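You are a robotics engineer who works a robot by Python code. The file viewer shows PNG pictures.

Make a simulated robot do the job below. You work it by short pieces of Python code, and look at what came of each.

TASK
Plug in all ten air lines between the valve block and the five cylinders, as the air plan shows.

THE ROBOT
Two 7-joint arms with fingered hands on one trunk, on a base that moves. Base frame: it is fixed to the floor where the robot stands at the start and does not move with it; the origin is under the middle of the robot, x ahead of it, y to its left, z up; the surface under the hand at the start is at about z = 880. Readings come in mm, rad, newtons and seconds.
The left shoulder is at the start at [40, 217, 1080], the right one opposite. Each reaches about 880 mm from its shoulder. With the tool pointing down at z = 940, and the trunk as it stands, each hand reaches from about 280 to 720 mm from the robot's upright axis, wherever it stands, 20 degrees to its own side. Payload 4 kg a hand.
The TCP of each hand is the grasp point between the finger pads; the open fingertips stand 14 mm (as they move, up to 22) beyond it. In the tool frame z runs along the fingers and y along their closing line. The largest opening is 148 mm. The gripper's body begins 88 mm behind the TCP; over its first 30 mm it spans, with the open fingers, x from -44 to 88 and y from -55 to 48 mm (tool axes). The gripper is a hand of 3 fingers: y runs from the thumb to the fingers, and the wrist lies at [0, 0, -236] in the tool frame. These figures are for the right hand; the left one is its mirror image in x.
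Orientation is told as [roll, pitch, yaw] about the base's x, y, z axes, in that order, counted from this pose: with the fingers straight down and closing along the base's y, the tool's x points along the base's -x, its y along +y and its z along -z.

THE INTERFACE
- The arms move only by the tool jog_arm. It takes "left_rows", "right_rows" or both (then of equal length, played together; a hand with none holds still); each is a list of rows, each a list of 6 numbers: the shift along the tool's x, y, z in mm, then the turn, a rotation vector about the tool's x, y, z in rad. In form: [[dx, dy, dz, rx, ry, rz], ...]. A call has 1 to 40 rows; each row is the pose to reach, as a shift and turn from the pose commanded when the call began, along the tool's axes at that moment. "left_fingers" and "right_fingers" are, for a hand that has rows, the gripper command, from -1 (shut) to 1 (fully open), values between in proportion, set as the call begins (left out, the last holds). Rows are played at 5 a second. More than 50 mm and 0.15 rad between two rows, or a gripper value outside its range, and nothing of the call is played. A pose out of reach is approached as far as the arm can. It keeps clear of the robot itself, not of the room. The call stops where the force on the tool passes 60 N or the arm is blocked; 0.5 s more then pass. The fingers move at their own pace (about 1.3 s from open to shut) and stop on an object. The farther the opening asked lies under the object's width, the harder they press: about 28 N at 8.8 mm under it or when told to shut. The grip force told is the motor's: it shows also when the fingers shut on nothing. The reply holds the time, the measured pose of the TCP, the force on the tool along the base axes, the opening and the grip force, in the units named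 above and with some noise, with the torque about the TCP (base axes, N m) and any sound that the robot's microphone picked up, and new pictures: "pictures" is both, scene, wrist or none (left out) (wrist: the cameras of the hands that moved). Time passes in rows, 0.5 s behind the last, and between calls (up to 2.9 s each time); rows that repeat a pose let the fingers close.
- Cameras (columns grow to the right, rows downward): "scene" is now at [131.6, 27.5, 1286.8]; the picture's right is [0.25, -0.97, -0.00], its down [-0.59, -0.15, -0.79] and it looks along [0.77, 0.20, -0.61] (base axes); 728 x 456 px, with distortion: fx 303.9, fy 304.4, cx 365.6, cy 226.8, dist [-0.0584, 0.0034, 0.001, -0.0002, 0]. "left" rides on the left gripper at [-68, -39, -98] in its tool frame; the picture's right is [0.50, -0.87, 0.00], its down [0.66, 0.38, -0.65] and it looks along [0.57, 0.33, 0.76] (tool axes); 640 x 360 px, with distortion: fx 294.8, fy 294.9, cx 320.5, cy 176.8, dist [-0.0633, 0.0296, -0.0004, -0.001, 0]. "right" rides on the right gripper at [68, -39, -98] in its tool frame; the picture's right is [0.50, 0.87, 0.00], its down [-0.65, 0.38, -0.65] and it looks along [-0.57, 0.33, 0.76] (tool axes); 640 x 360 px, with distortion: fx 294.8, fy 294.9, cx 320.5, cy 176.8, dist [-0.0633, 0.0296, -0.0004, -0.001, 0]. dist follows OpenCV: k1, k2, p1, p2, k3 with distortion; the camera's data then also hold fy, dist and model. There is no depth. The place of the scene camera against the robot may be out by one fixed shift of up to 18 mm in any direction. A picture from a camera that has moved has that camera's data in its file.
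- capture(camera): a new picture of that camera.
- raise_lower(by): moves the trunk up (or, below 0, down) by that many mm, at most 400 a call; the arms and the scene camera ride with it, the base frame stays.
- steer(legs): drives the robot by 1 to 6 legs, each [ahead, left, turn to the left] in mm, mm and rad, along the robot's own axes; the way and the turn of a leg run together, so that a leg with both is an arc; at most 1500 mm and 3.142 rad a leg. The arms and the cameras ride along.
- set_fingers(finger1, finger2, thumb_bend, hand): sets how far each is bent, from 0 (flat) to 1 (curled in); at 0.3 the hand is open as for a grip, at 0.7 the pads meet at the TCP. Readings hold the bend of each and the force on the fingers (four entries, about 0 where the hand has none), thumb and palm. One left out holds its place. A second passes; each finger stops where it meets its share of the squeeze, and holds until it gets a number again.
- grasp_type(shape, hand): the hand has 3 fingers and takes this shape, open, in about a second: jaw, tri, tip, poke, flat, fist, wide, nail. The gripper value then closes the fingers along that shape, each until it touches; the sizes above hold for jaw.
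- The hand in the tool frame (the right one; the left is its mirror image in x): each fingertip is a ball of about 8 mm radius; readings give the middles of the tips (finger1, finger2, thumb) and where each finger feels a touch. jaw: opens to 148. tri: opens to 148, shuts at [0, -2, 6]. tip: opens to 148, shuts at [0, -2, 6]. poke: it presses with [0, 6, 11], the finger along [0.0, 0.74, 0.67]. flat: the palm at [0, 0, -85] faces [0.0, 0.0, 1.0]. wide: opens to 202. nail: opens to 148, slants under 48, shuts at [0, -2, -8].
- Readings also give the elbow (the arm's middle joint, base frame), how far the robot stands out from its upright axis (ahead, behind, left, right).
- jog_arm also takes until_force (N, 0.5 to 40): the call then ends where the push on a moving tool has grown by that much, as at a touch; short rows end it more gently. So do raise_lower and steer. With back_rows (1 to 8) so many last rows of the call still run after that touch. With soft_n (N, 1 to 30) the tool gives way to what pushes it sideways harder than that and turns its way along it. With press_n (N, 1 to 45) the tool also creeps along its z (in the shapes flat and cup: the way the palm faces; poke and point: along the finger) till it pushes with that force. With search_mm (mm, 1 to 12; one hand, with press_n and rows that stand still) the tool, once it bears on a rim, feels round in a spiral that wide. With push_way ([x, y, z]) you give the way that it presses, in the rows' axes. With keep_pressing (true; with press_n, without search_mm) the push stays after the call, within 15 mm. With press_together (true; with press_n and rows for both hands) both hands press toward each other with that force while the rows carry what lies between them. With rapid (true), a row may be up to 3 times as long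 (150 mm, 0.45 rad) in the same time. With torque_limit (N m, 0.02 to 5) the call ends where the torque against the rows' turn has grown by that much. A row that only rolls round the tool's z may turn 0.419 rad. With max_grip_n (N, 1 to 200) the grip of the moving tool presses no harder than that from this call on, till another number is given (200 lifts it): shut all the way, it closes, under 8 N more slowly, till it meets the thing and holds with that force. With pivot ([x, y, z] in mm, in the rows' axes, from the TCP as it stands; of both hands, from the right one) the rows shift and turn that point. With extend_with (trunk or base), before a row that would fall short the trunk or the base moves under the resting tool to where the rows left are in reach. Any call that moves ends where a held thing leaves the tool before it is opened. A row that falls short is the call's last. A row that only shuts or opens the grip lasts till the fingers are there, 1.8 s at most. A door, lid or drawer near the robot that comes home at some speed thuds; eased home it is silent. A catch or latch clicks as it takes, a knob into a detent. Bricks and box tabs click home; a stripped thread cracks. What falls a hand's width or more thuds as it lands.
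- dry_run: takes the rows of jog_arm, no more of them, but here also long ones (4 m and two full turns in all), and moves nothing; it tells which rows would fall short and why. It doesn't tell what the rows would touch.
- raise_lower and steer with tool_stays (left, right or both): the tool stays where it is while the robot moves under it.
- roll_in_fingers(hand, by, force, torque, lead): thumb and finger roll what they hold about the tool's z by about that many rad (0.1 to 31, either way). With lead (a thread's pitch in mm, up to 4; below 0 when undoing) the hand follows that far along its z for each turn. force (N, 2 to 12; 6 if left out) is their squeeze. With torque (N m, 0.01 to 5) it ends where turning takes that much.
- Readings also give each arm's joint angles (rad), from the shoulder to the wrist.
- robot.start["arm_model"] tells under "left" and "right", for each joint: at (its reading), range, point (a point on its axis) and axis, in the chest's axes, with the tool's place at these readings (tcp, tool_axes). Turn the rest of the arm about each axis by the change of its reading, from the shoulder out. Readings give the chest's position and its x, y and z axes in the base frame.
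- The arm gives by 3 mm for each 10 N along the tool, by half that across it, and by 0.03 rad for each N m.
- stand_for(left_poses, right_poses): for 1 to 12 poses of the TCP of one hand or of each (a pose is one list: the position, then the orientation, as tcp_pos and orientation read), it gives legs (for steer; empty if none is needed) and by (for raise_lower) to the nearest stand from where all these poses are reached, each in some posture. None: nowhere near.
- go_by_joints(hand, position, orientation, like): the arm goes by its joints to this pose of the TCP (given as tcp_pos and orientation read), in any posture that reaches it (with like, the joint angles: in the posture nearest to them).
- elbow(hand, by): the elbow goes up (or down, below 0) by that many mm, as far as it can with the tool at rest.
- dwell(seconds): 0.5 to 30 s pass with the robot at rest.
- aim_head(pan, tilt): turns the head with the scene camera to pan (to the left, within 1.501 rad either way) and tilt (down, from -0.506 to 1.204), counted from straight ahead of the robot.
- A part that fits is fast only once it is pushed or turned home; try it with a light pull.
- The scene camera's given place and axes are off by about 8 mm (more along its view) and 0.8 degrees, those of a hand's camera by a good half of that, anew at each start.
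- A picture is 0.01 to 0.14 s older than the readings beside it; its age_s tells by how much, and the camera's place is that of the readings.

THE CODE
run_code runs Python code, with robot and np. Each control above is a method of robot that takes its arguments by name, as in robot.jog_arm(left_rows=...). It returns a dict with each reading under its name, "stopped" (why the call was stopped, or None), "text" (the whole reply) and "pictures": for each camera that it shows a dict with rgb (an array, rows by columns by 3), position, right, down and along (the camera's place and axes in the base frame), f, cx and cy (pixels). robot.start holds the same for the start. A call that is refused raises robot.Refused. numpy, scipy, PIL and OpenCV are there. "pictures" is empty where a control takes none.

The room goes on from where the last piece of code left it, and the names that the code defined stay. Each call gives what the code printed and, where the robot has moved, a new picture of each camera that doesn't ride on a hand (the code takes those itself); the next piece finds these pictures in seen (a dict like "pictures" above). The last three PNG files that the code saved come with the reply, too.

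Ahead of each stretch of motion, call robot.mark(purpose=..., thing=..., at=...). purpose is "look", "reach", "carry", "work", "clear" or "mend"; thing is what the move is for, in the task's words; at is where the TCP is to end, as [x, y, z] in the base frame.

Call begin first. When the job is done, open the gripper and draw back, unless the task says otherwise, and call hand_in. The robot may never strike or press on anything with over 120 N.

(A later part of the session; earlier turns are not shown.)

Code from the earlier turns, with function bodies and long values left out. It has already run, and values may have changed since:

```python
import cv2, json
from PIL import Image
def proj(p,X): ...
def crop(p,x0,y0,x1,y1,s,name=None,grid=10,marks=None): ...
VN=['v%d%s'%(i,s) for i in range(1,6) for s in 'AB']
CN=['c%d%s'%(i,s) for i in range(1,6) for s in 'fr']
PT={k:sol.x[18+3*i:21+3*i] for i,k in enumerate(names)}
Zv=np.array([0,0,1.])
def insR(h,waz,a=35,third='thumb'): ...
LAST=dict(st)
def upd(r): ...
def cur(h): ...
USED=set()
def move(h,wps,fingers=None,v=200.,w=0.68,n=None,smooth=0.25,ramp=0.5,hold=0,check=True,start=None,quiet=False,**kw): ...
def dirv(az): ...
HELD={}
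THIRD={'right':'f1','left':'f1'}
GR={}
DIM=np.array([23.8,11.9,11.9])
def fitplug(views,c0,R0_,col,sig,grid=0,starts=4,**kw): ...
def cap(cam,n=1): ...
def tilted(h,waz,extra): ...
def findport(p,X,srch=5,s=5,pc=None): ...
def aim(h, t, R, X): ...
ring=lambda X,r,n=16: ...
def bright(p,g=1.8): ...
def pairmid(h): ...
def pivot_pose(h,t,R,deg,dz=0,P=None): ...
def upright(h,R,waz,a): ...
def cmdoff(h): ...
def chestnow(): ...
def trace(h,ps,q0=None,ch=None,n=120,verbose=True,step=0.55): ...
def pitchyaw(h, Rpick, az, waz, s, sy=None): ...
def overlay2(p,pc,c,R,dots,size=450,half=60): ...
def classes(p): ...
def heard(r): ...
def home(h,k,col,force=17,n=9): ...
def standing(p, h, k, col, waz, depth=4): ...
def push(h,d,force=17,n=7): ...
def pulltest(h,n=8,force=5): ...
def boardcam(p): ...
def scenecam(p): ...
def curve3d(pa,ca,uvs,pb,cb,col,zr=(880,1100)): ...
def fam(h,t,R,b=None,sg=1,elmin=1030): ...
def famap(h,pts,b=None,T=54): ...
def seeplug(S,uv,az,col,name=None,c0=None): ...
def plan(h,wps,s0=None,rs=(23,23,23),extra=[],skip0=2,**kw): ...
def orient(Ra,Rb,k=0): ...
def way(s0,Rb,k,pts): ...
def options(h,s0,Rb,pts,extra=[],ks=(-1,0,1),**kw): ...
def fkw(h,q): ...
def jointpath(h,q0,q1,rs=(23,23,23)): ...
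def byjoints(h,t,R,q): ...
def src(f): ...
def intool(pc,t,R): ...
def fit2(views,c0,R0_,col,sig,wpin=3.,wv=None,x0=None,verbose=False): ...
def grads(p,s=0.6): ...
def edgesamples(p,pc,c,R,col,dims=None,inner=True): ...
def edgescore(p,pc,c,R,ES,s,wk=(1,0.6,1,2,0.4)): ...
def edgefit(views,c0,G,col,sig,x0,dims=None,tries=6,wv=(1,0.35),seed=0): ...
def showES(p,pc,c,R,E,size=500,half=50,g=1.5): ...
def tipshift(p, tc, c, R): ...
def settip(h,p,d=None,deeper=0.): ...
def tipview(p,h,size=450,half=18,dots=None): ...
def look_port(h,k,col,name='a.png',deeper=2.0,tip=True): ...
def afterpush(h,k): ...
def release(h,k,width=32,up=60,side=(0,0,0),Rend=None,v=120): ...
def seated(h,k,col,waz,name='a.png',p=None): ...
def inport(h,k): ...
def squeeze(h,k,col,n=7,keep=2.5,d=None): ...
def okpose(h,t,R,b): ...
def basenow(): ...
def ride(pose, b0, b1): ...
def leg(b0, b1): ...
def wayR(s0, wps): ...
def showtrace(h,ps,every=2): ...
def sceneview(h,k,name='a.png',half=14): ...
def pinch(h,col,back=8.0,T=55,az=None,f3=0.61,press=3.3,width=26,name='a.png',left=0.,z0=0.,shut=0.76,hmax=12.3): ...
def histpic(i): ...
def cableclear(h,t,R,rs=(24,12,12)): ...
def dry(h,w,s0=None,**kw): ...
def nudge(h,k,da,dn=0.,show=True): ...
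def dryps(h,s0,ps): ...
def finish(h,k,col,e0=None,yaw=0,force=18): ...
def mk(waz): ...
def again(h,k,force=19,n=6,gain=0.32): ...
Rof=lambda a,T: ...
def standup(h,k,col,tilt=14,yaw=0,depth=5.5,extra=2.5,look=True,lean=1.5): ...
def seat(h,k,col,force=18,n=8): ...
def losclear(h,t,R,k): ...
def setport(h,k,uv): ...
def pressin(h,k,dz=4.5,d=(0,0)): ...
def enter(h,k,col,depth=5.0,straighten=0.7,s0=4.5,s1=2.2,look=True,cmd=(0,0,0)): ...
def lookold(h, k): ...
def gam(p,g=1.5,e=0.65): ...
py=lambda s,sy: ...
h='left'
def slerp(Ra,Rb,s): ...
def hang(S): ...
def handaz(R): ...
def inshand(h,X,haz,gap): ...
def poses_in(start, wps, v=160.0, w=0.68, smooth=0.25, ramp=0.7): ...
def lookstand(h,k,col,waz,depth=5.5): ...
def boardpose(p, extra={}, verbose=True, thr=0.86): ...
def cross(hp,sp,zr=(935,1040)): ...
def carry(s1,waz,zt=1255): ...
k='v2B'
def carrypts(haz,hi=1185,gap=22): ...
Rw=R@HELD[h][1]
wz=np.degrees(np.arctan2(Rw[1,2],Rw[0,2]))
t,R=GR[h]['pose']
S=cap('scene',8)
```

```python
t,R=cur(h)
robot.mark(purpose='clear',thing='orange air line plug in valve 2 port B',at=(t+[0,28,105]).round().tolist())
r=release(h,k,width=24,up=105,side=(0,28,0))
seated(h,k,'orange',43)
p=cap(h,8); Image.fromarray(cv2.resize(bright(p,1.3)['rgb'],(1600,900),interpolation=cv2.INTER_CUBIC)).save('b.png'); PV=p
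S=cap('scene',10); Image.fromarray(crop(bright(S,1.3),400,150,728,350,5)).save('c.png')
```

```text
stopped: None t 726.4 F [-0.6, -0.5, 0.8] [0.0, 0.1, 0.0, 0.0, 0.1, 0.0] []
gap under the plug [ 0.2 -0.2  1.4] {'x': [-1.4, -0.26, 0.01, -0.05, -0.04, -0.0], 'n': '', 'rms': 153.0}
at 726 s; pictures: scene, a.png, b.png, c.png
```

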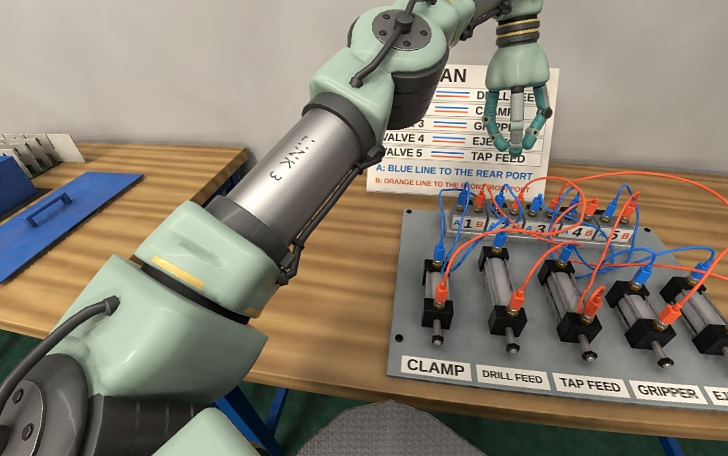

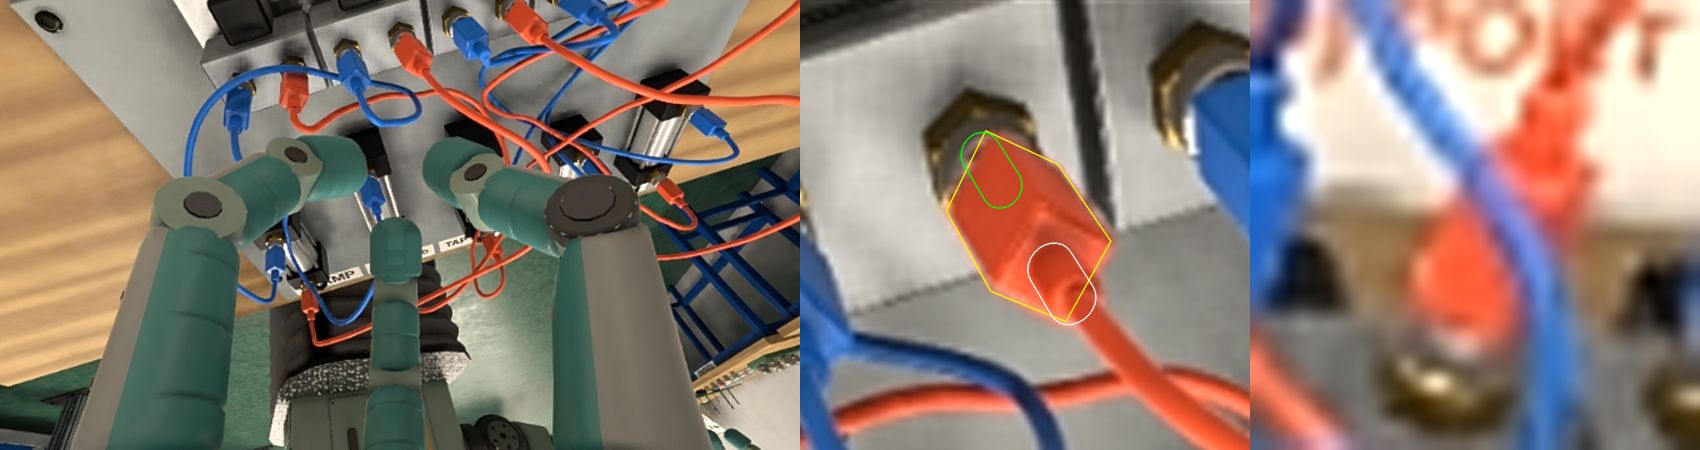

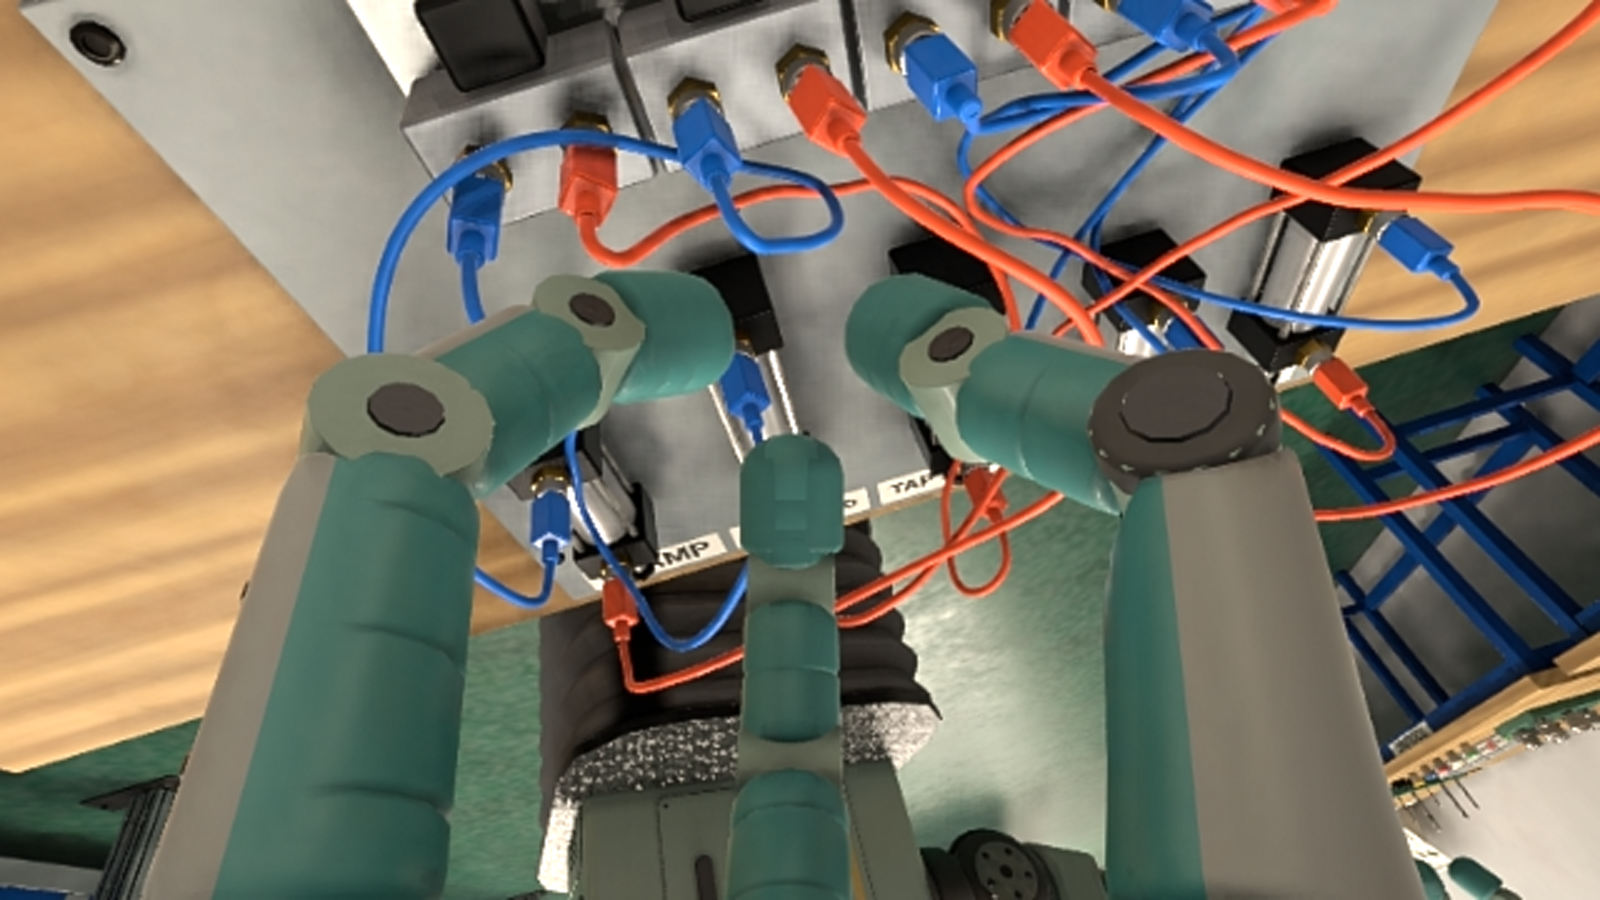

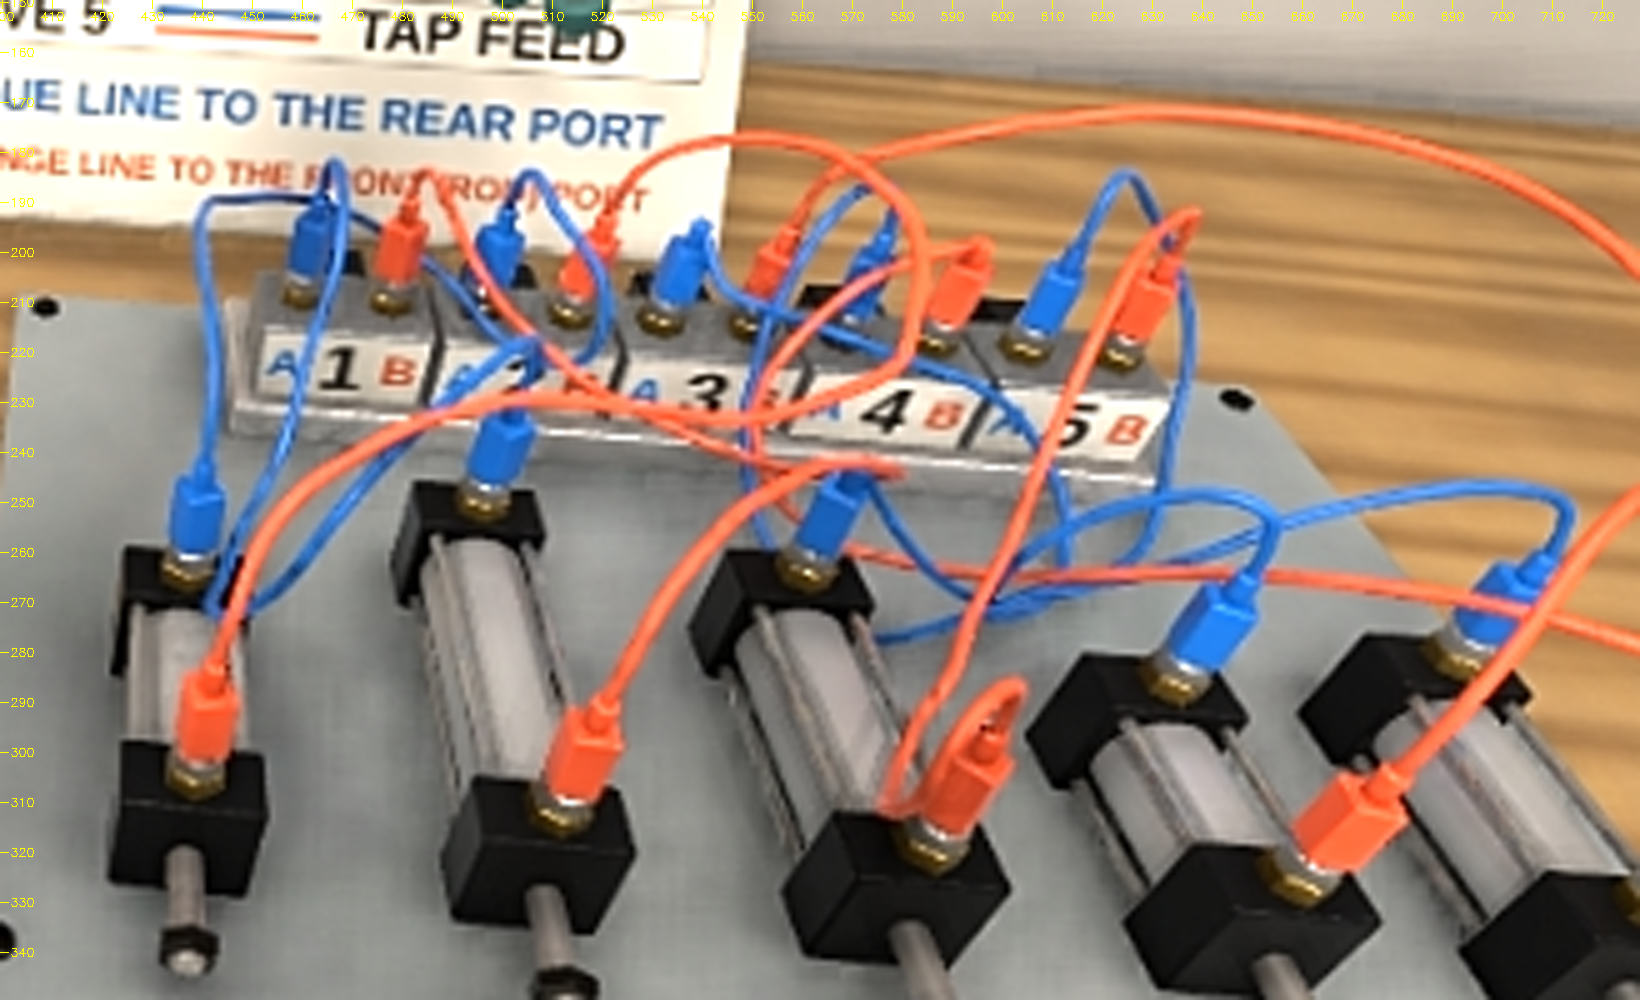

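```python
s0=cur(h); R1=insR(h,95,8,THIRD[h]); goal=np.array([600,560,1130.])
wps=wayR(s0,[((720,310,1135),slerp(s0[1],R1,0.2)),(goal,R1)])
ps=plan(h,wps,rs=(82,82,82),v=200,w=0.6)
robot.mark(purpose='clear',thing='air lines',at=goal.tolist())
r=move(h,wps,fingers=1,v=200,w=0.6)
print(LAST['right_tcp_pos'],LAST['right_grip_width'],LAST['right_finger forces'])
p=cap(h,8); Image.fromarray(cv2.resize(bright(p,1.3)['rgb'],(1600,900),interpolation=cv2.INTER_CUBIC)).save('b.png'); PW=p
```

```text
rows 12 [(105.2, 'plug v1A', 'f1', 0), (120.3, 'plug v1B', 'f1', 0), (127.0, 'plug v2B', 'th', 0)]
cost 0.81 end [ 2.4  1.2 -1.5  2.  -2.   2.6  0.1] elbow [ 582.  825. 1209.] min margin 0.28 (j4) elbow z options 1191..1273
every row is in reach
stopped: None | t 730.0 | chest [150.5, 467.3, 1086.7]
tcp_pos [599.9, 559.6, 1129.1]; orientation [-0.073, 0.118, 1.126]; ft_force [0.8, -0.3, -0.1]; wrist_torque [0.03, 0.0, 0.01]; grip_width 147.3; gripper_force 0.0; bend [0.3, 0.3, 0.3]; finger forces [0.0, 0.0, 0.0, 0.0, 0.0, 0.0]; fingertips [[-70.8, 40.6, 5.9], [71.1, 41.2, 5.4], [0.0, -82.5, 5.3]]; joint angles [2.569, 1.162, -1.798, 2.012, -1.805, 2.388, 0.213]; elbow [564.9, 837.5, 1225.0]
  * left joints allow a turn about the tool's z of: [3.142, -2.967]
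[171.1, -40.7, 1169.8] 32.4 [0.0, 0.0, 0.0, 0.0, 0.0, 0.0]
at 730 s; pictures: scene, b.png
```

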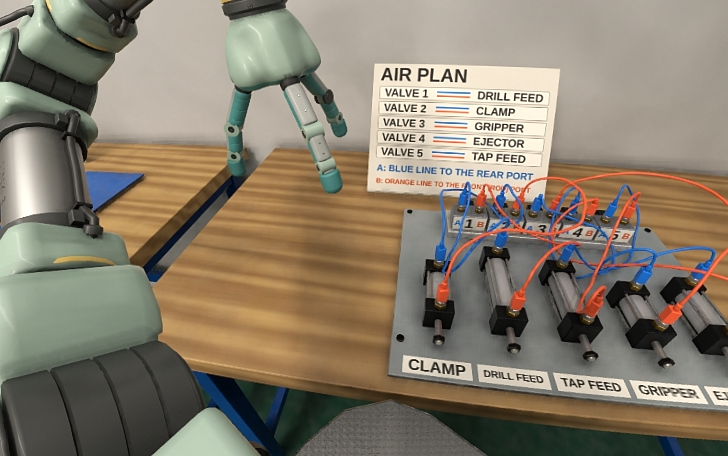

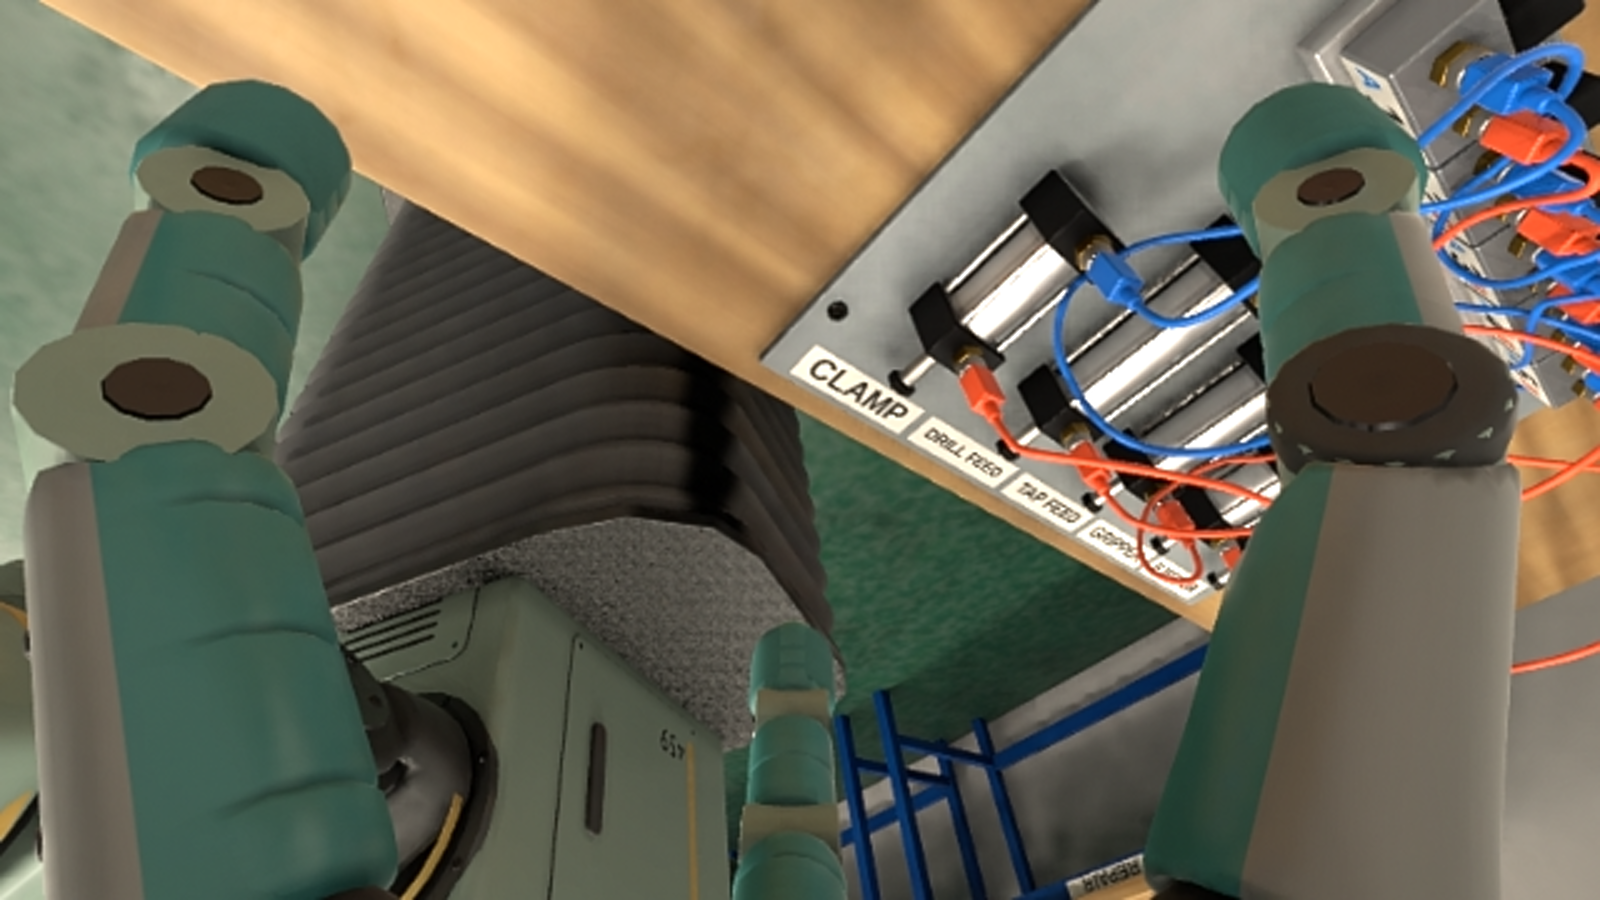

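```python
S1=cap('scene',16)
robot.mark(purpose='look',thing='all ten air lines',at=LAST['left_tcp_pos'])
r=upd(robot.aim_head(pan=0.25,tilt=0.68))
S2=cap('scene',16)
pc2=scenecam(S2); U=np.array([proj(pc2,PT[k_]+[0,0,10]) for k_ in CN+VN]); print(U.min(0),U.max(0))
Image.fromarray(crop(bright(S2,1.3),int(U[:,0].min())-30,int(U[:,1].min())-60,min(int(U[:,0].max())+70,728),int(U[:,1].max())+70,5,grid=0)).save('a.png')
```

```text
[321.61955567 171.75513412] [564.60821938 287.75755446]
at 731 s; pictures: scene, a.png
```

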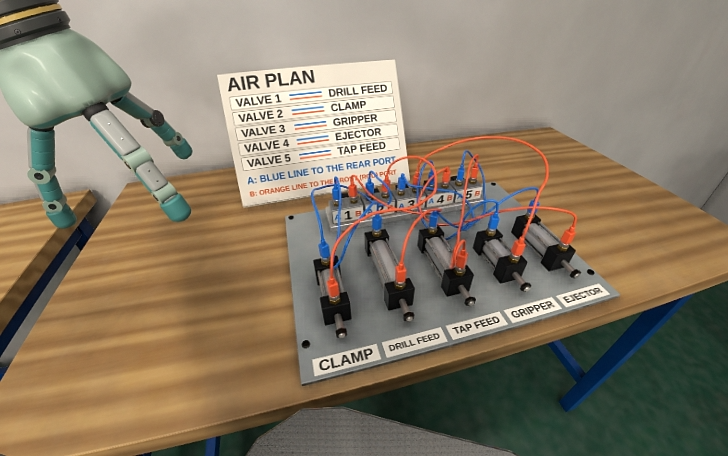

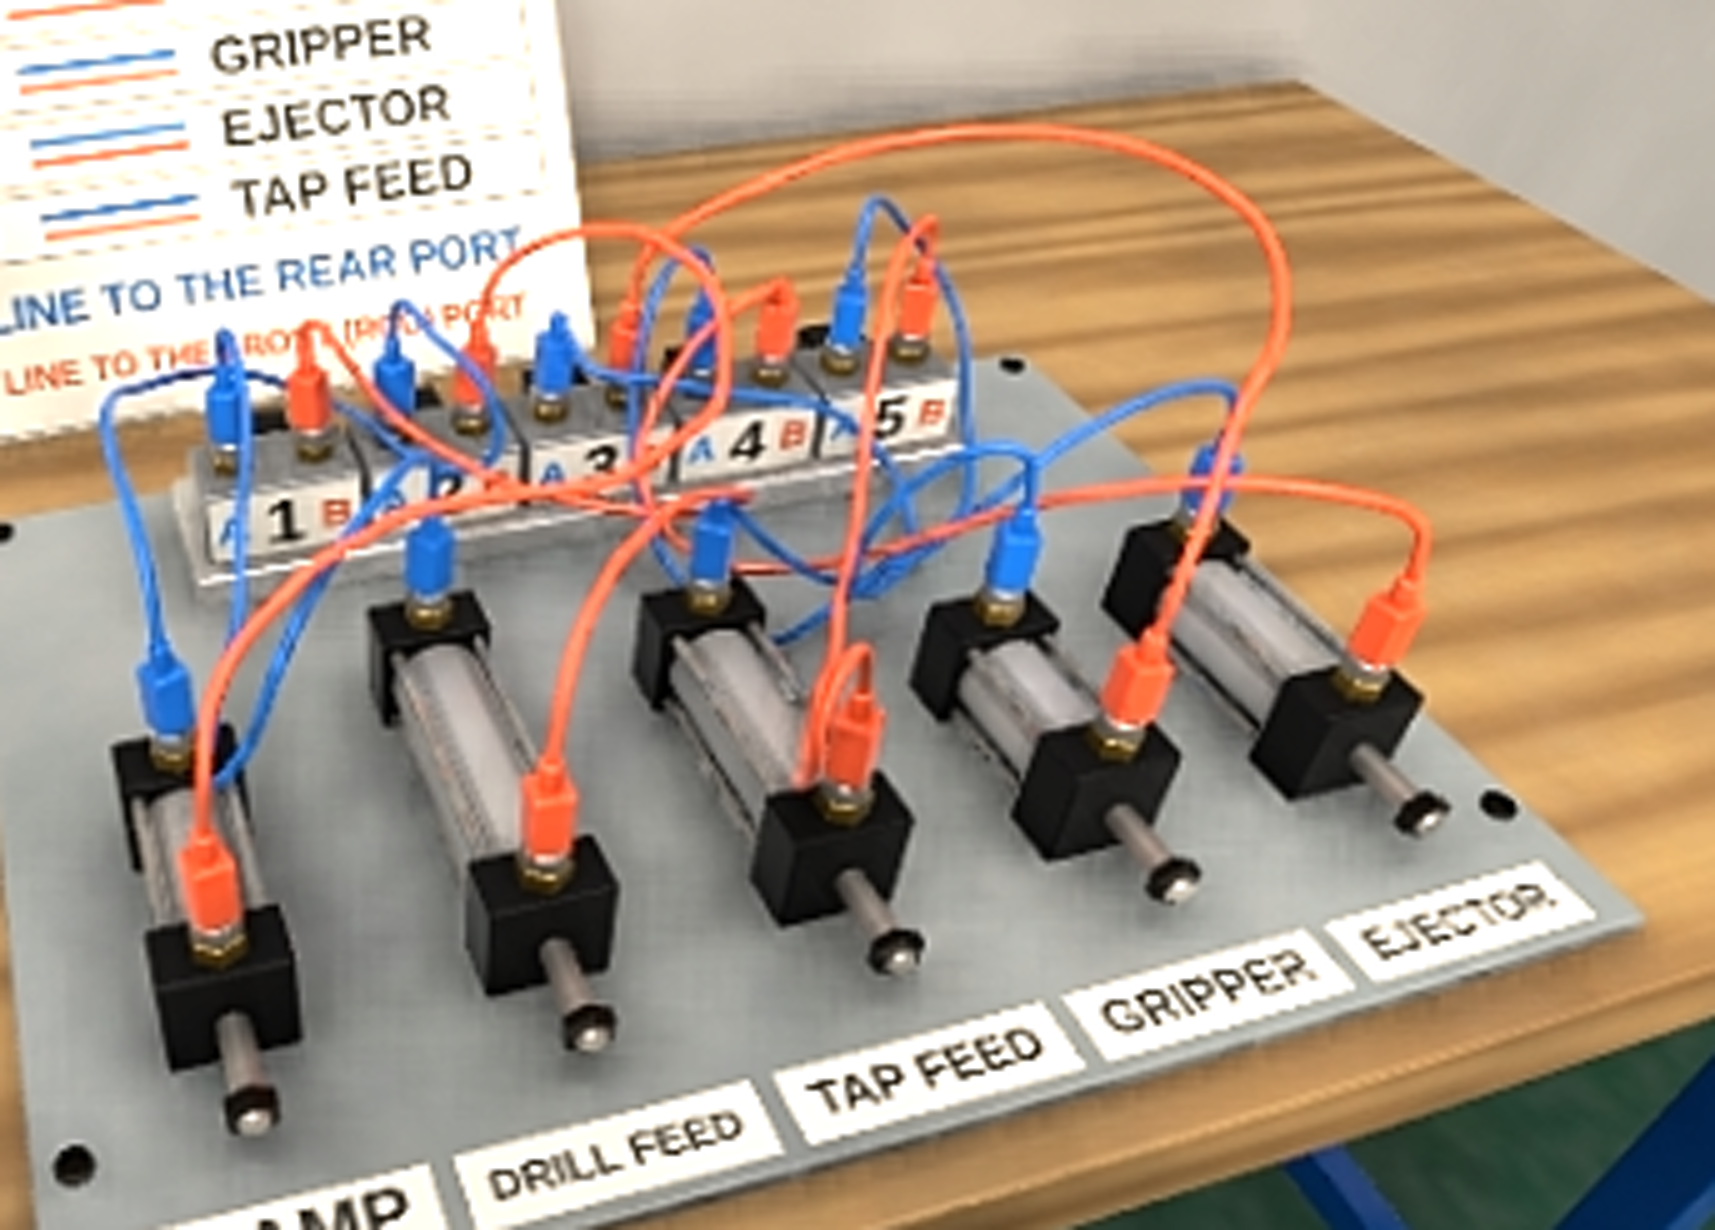

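```python
def gapfit(p,pc,k_,col):
    best=None
    for wz_ in (0,45,90,135):
        w=dirv(wz_); Rw=np.c_[-Zv,np.cross(w,-Zv),w]; cw=PT[k_]+[0,0,DIM[0]/2]
        try: c_,R_,info=fitplug([(p,pc)],cw,Rw,col,[3,.6,.6,.4,.02,.02],starts=1)
        except Exception as e: continue
        if best is None or info['rms']>best[2]['rms']: best=(c_,R_,info,cw)
    return best
pc1=scenecam(S1); ims=[]
for k_ in VN+CN:
    col='blue' if k_[-1] in 'Ar' else 'orange'; row=[k_]
    for S_,pc_ in ((S1,pc1),(S2,pc2)):
        u=proj(pc_,PT[k_]+[0,0,10])
        if u[0]>712: row.append(None); continue
        b=gapfit(S_,pc_,k_,col); row.append(((b[0]-b[3]).round(1).tolist(),b[2]['rms']))
    print(row)
    S_,pc_=(S1,pc1) if proj(pc1,PT[k_]+[0,0,10])[0]<710 else (S2,pc2); u=proj(pc_,PT[k_]+[0,0,6]).round().astype(int)
    im=np.ascontiguousarray(crop(bright(S_,1.4),u[0]-15,u[1]-17,u[0]+15,u[1]+17,11,grid=0)); cv2.putText(im,k_,(5,25),0,0.8,(255,255,0),2); ims.append(im)
Image.fromarray(np.vstack([np.hstack(ims[:5]),np.hstack(ims[5:10])])).save('a.png'); Image.fromarray(np.vstack([np.hstack(ims[10:15]),np.hstack(ims[15:])])).save('b.png')
Image.fromarray(cv2.resize(bright(PV,1.4)['rgb'][60:190,470:620],None,fx=7,fy=7,interpolation=cv2.INTER_CUBIC)).save('c.png')
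```

```text
['v1A', ([-0.4, -1.2, 0.6], 62.5), ([-0.5, -2.1, -0.8], 47.9)]
['v1B', ([-0.3, -0.6, -0.9], 66.4), ([-0.5, -1.7, -1.1], 52.1)]
['v2A', ([-0.6, -1.3, 0.5], 35.5), ([-0.7, -2.3, 1.5], 22.3)]
['v2B', ([-0.8, -1.5, -1.0], 37.8), ([-1.0, -2.3, -1.5], 17.0)]
['v3A', ([-0.9, -1.3, -2.1], 65.8), ([-1.4, -2.6, -1.8], 38.7)]
['v3B', ([-0.3, -0.5, 2.5], 45.7), ([-0.8, -1.6, 1.8], 26.9)]
['v4A', ([-0.6, -0.7, -0.1], 13.3), ([-0.9, -1.3, -2.3], -0.3)]
['v4B', ([-0.4, -0.3, -1.8], 72.2), ([-1.3, -1.8, -0.3], 40.5)]
['v5A', ([-0.8, -0.9, -1.1], 62.6), ([-1.6, -2.0, -1.3], 33.7)]
['v5B', ([0.1, 0.2, -0.3], 84.2), ([-1.6, -1.9, 0.8], 35.6)]
['c1f', ([-0.4, -1.1, 0.5], 83.4), ([-0.6, -3.0, -0.6], 62.4)]
['c1r', ([-0.2, -0.6, 0.8], 71.5), ([-0.3, -1.8, 0.2], 61.8)]
['c2f', ([-0.9, -1.1, 0.4], 93.8), ([-1.5, -2.8, 0.3], 60.2)]
['c2r', ([-0.6, -0.9, -2.4], 59.8), ([-0.8, -1.8, -3.2], 48.3)]
['c3f', ([0.3, 0.3, 2.4], 109.0), ([-0.3, -0.3, 2.8], 84.4)]
['c3r', ([-0.9, -0.9, -3.1], 69.6), ([-1.4, -1.8, -3.2], 45.0)]
['c4f', ([-1.5, -0.9, 1.5], 117.8), ([-2.2, -1.6, 1.6], 70.1)]
['c4r', ([-0.8, -0.6, 0.8], 93.7), ([-1.7, -1.5, 0.6], 58.3)]
['c5f', None, ([-2.7, -1.5, 0.2], 57.7)]
['c5r', ([-0.9, -0.6, -0.8], 41.6), ([-0.1, -0.0, -5.6], -23.4)]
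at 731 s; pictures: a.png, b.png, c.png
```

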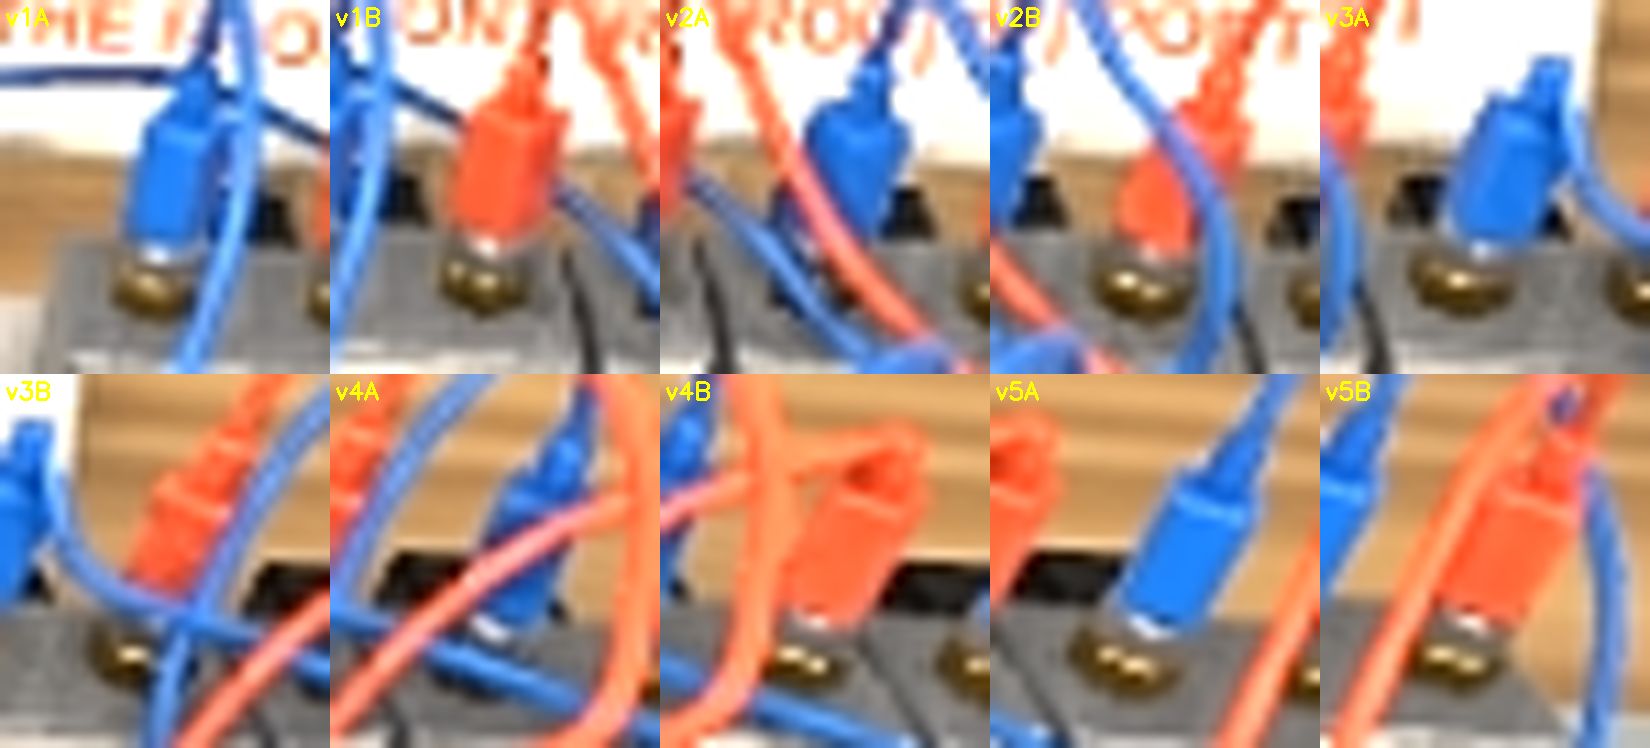

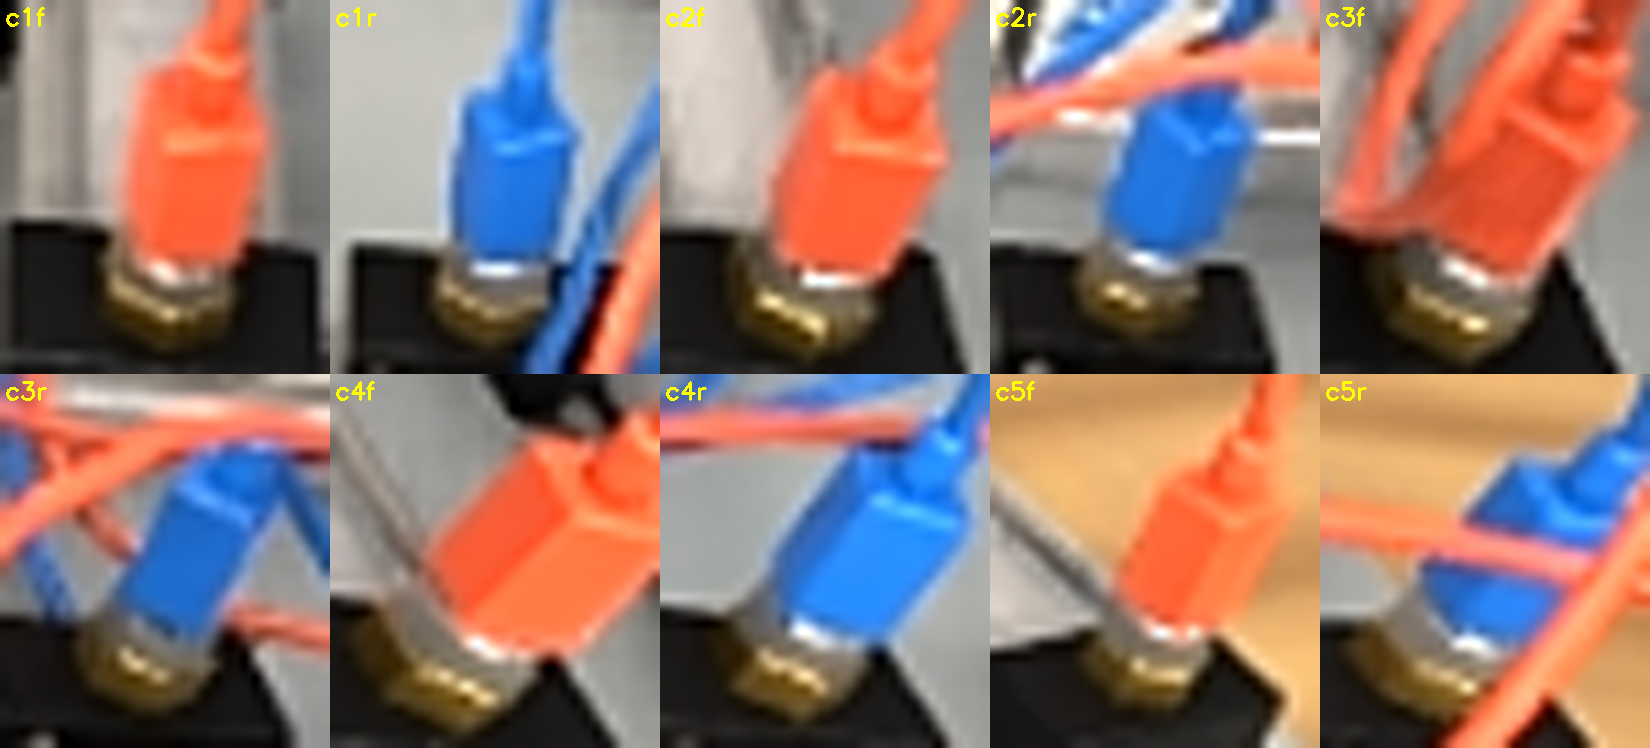

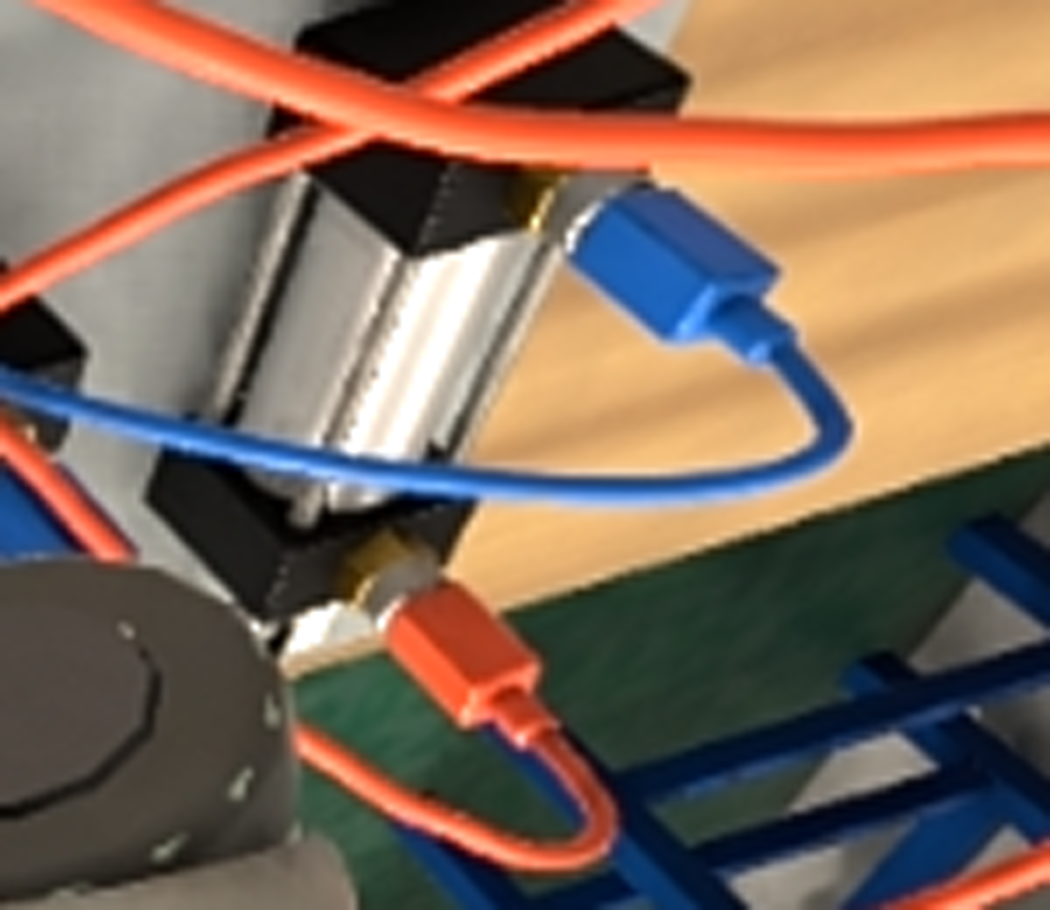

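```python
a=cv2.resize(bright(PV,1.5)['rgb'][0:70,290:470],None,fx=6,fy=6,interpolation=cv2.INTER_CUBIC)
b=cv2.resize(bright(PV,1.5)['rgb'][170:240,360:430],None,fx=6,fy=6,interpolation=cv2.INTER_CUBIC)
Image.fromarray(np.hstack([a,b])).save('a.png')
Image.fromarray(cv2.resize(bright(PW,1.3)['rgb'][125:240,360:510],None,fx=8,fy=8,interpolation=cv2.INTER_CUBIC)).save('b.png')
Image.fromarray(crop(S1,360,55,570,200,6,grid=0)).save('c.png')
print(sorted(USED),len(USED))
```

```text
['c1f', 'c1r', 'c2f', 'c2r', 'c3f', 'c3r', 'c4f', 'c4r', 'c5f', 'c5r', 'v1A', 'v1B', 'v2A', 'v2B', 'v3A', 'v3B', 'v4A', 'v4B', 'v5A', 'v5B'] 20
at 731 s; pictures: a.png, b.png, c.png
```

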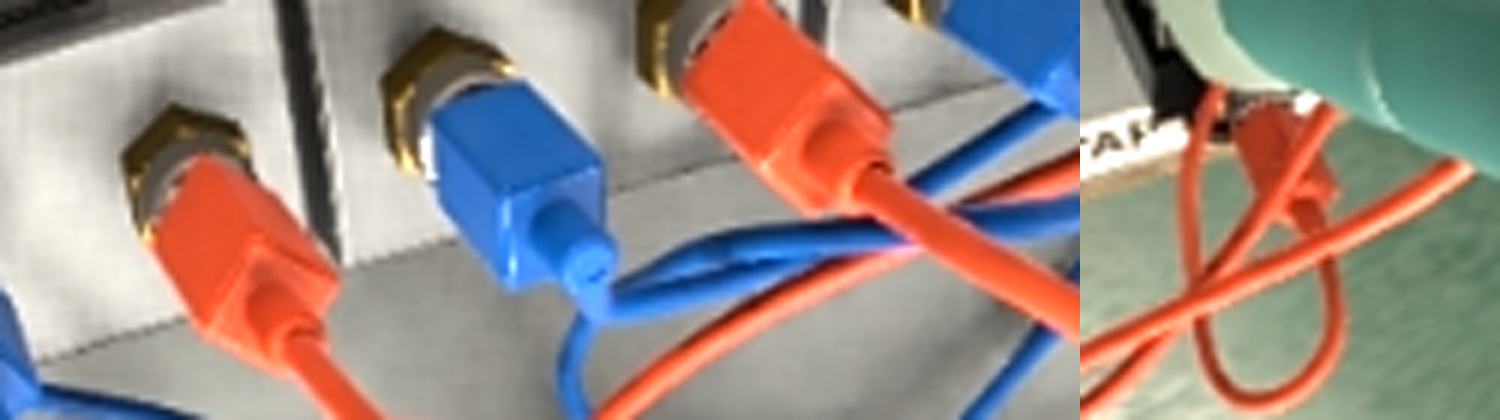

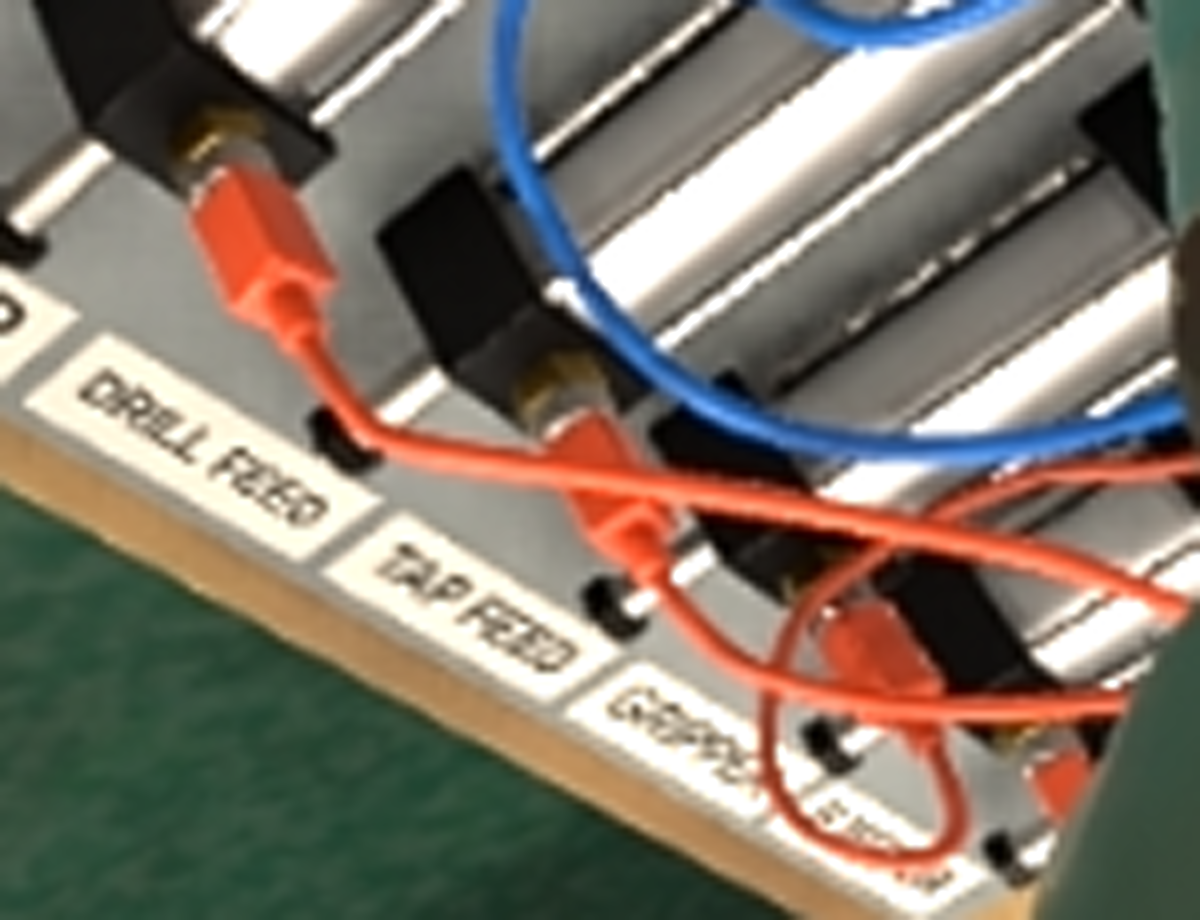

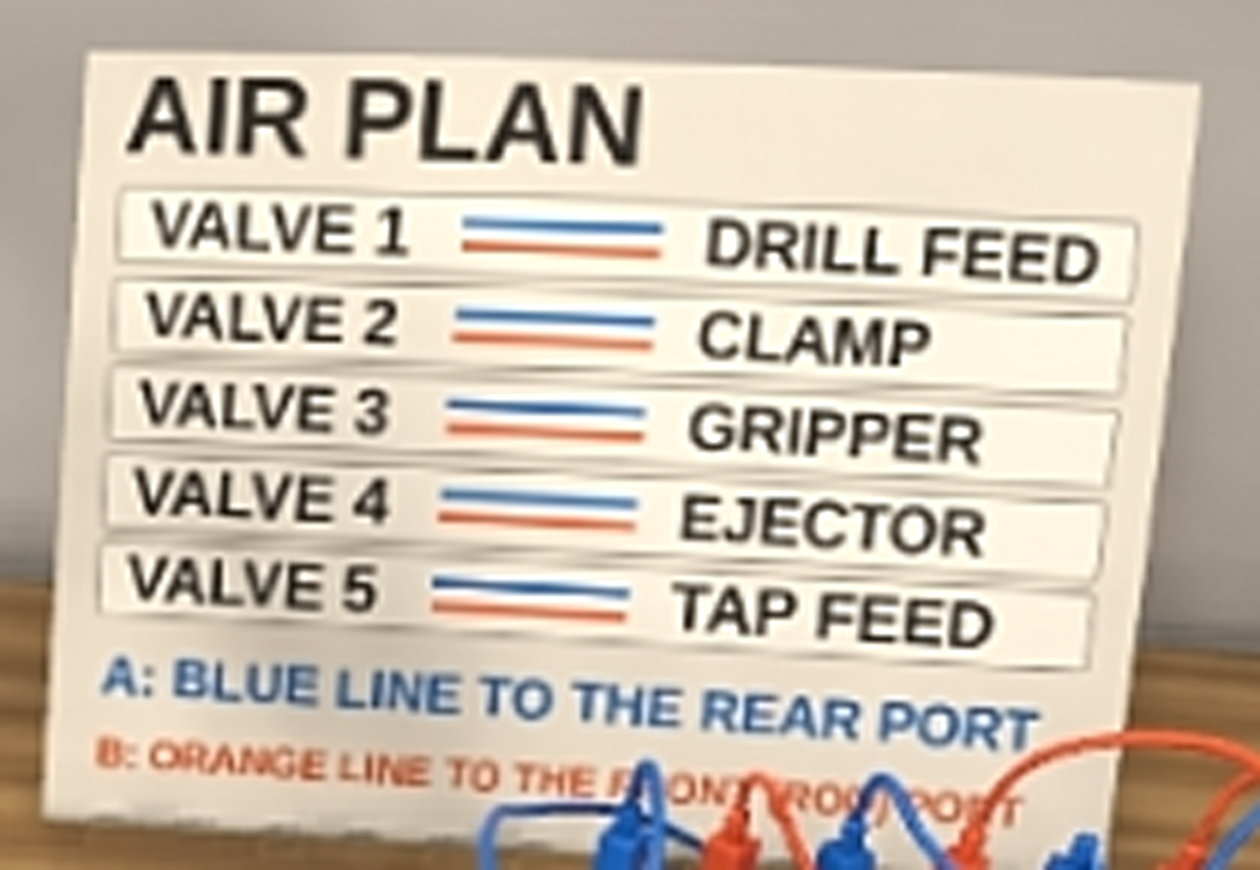

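Request:
hand_in()

```text
Handed in.
```

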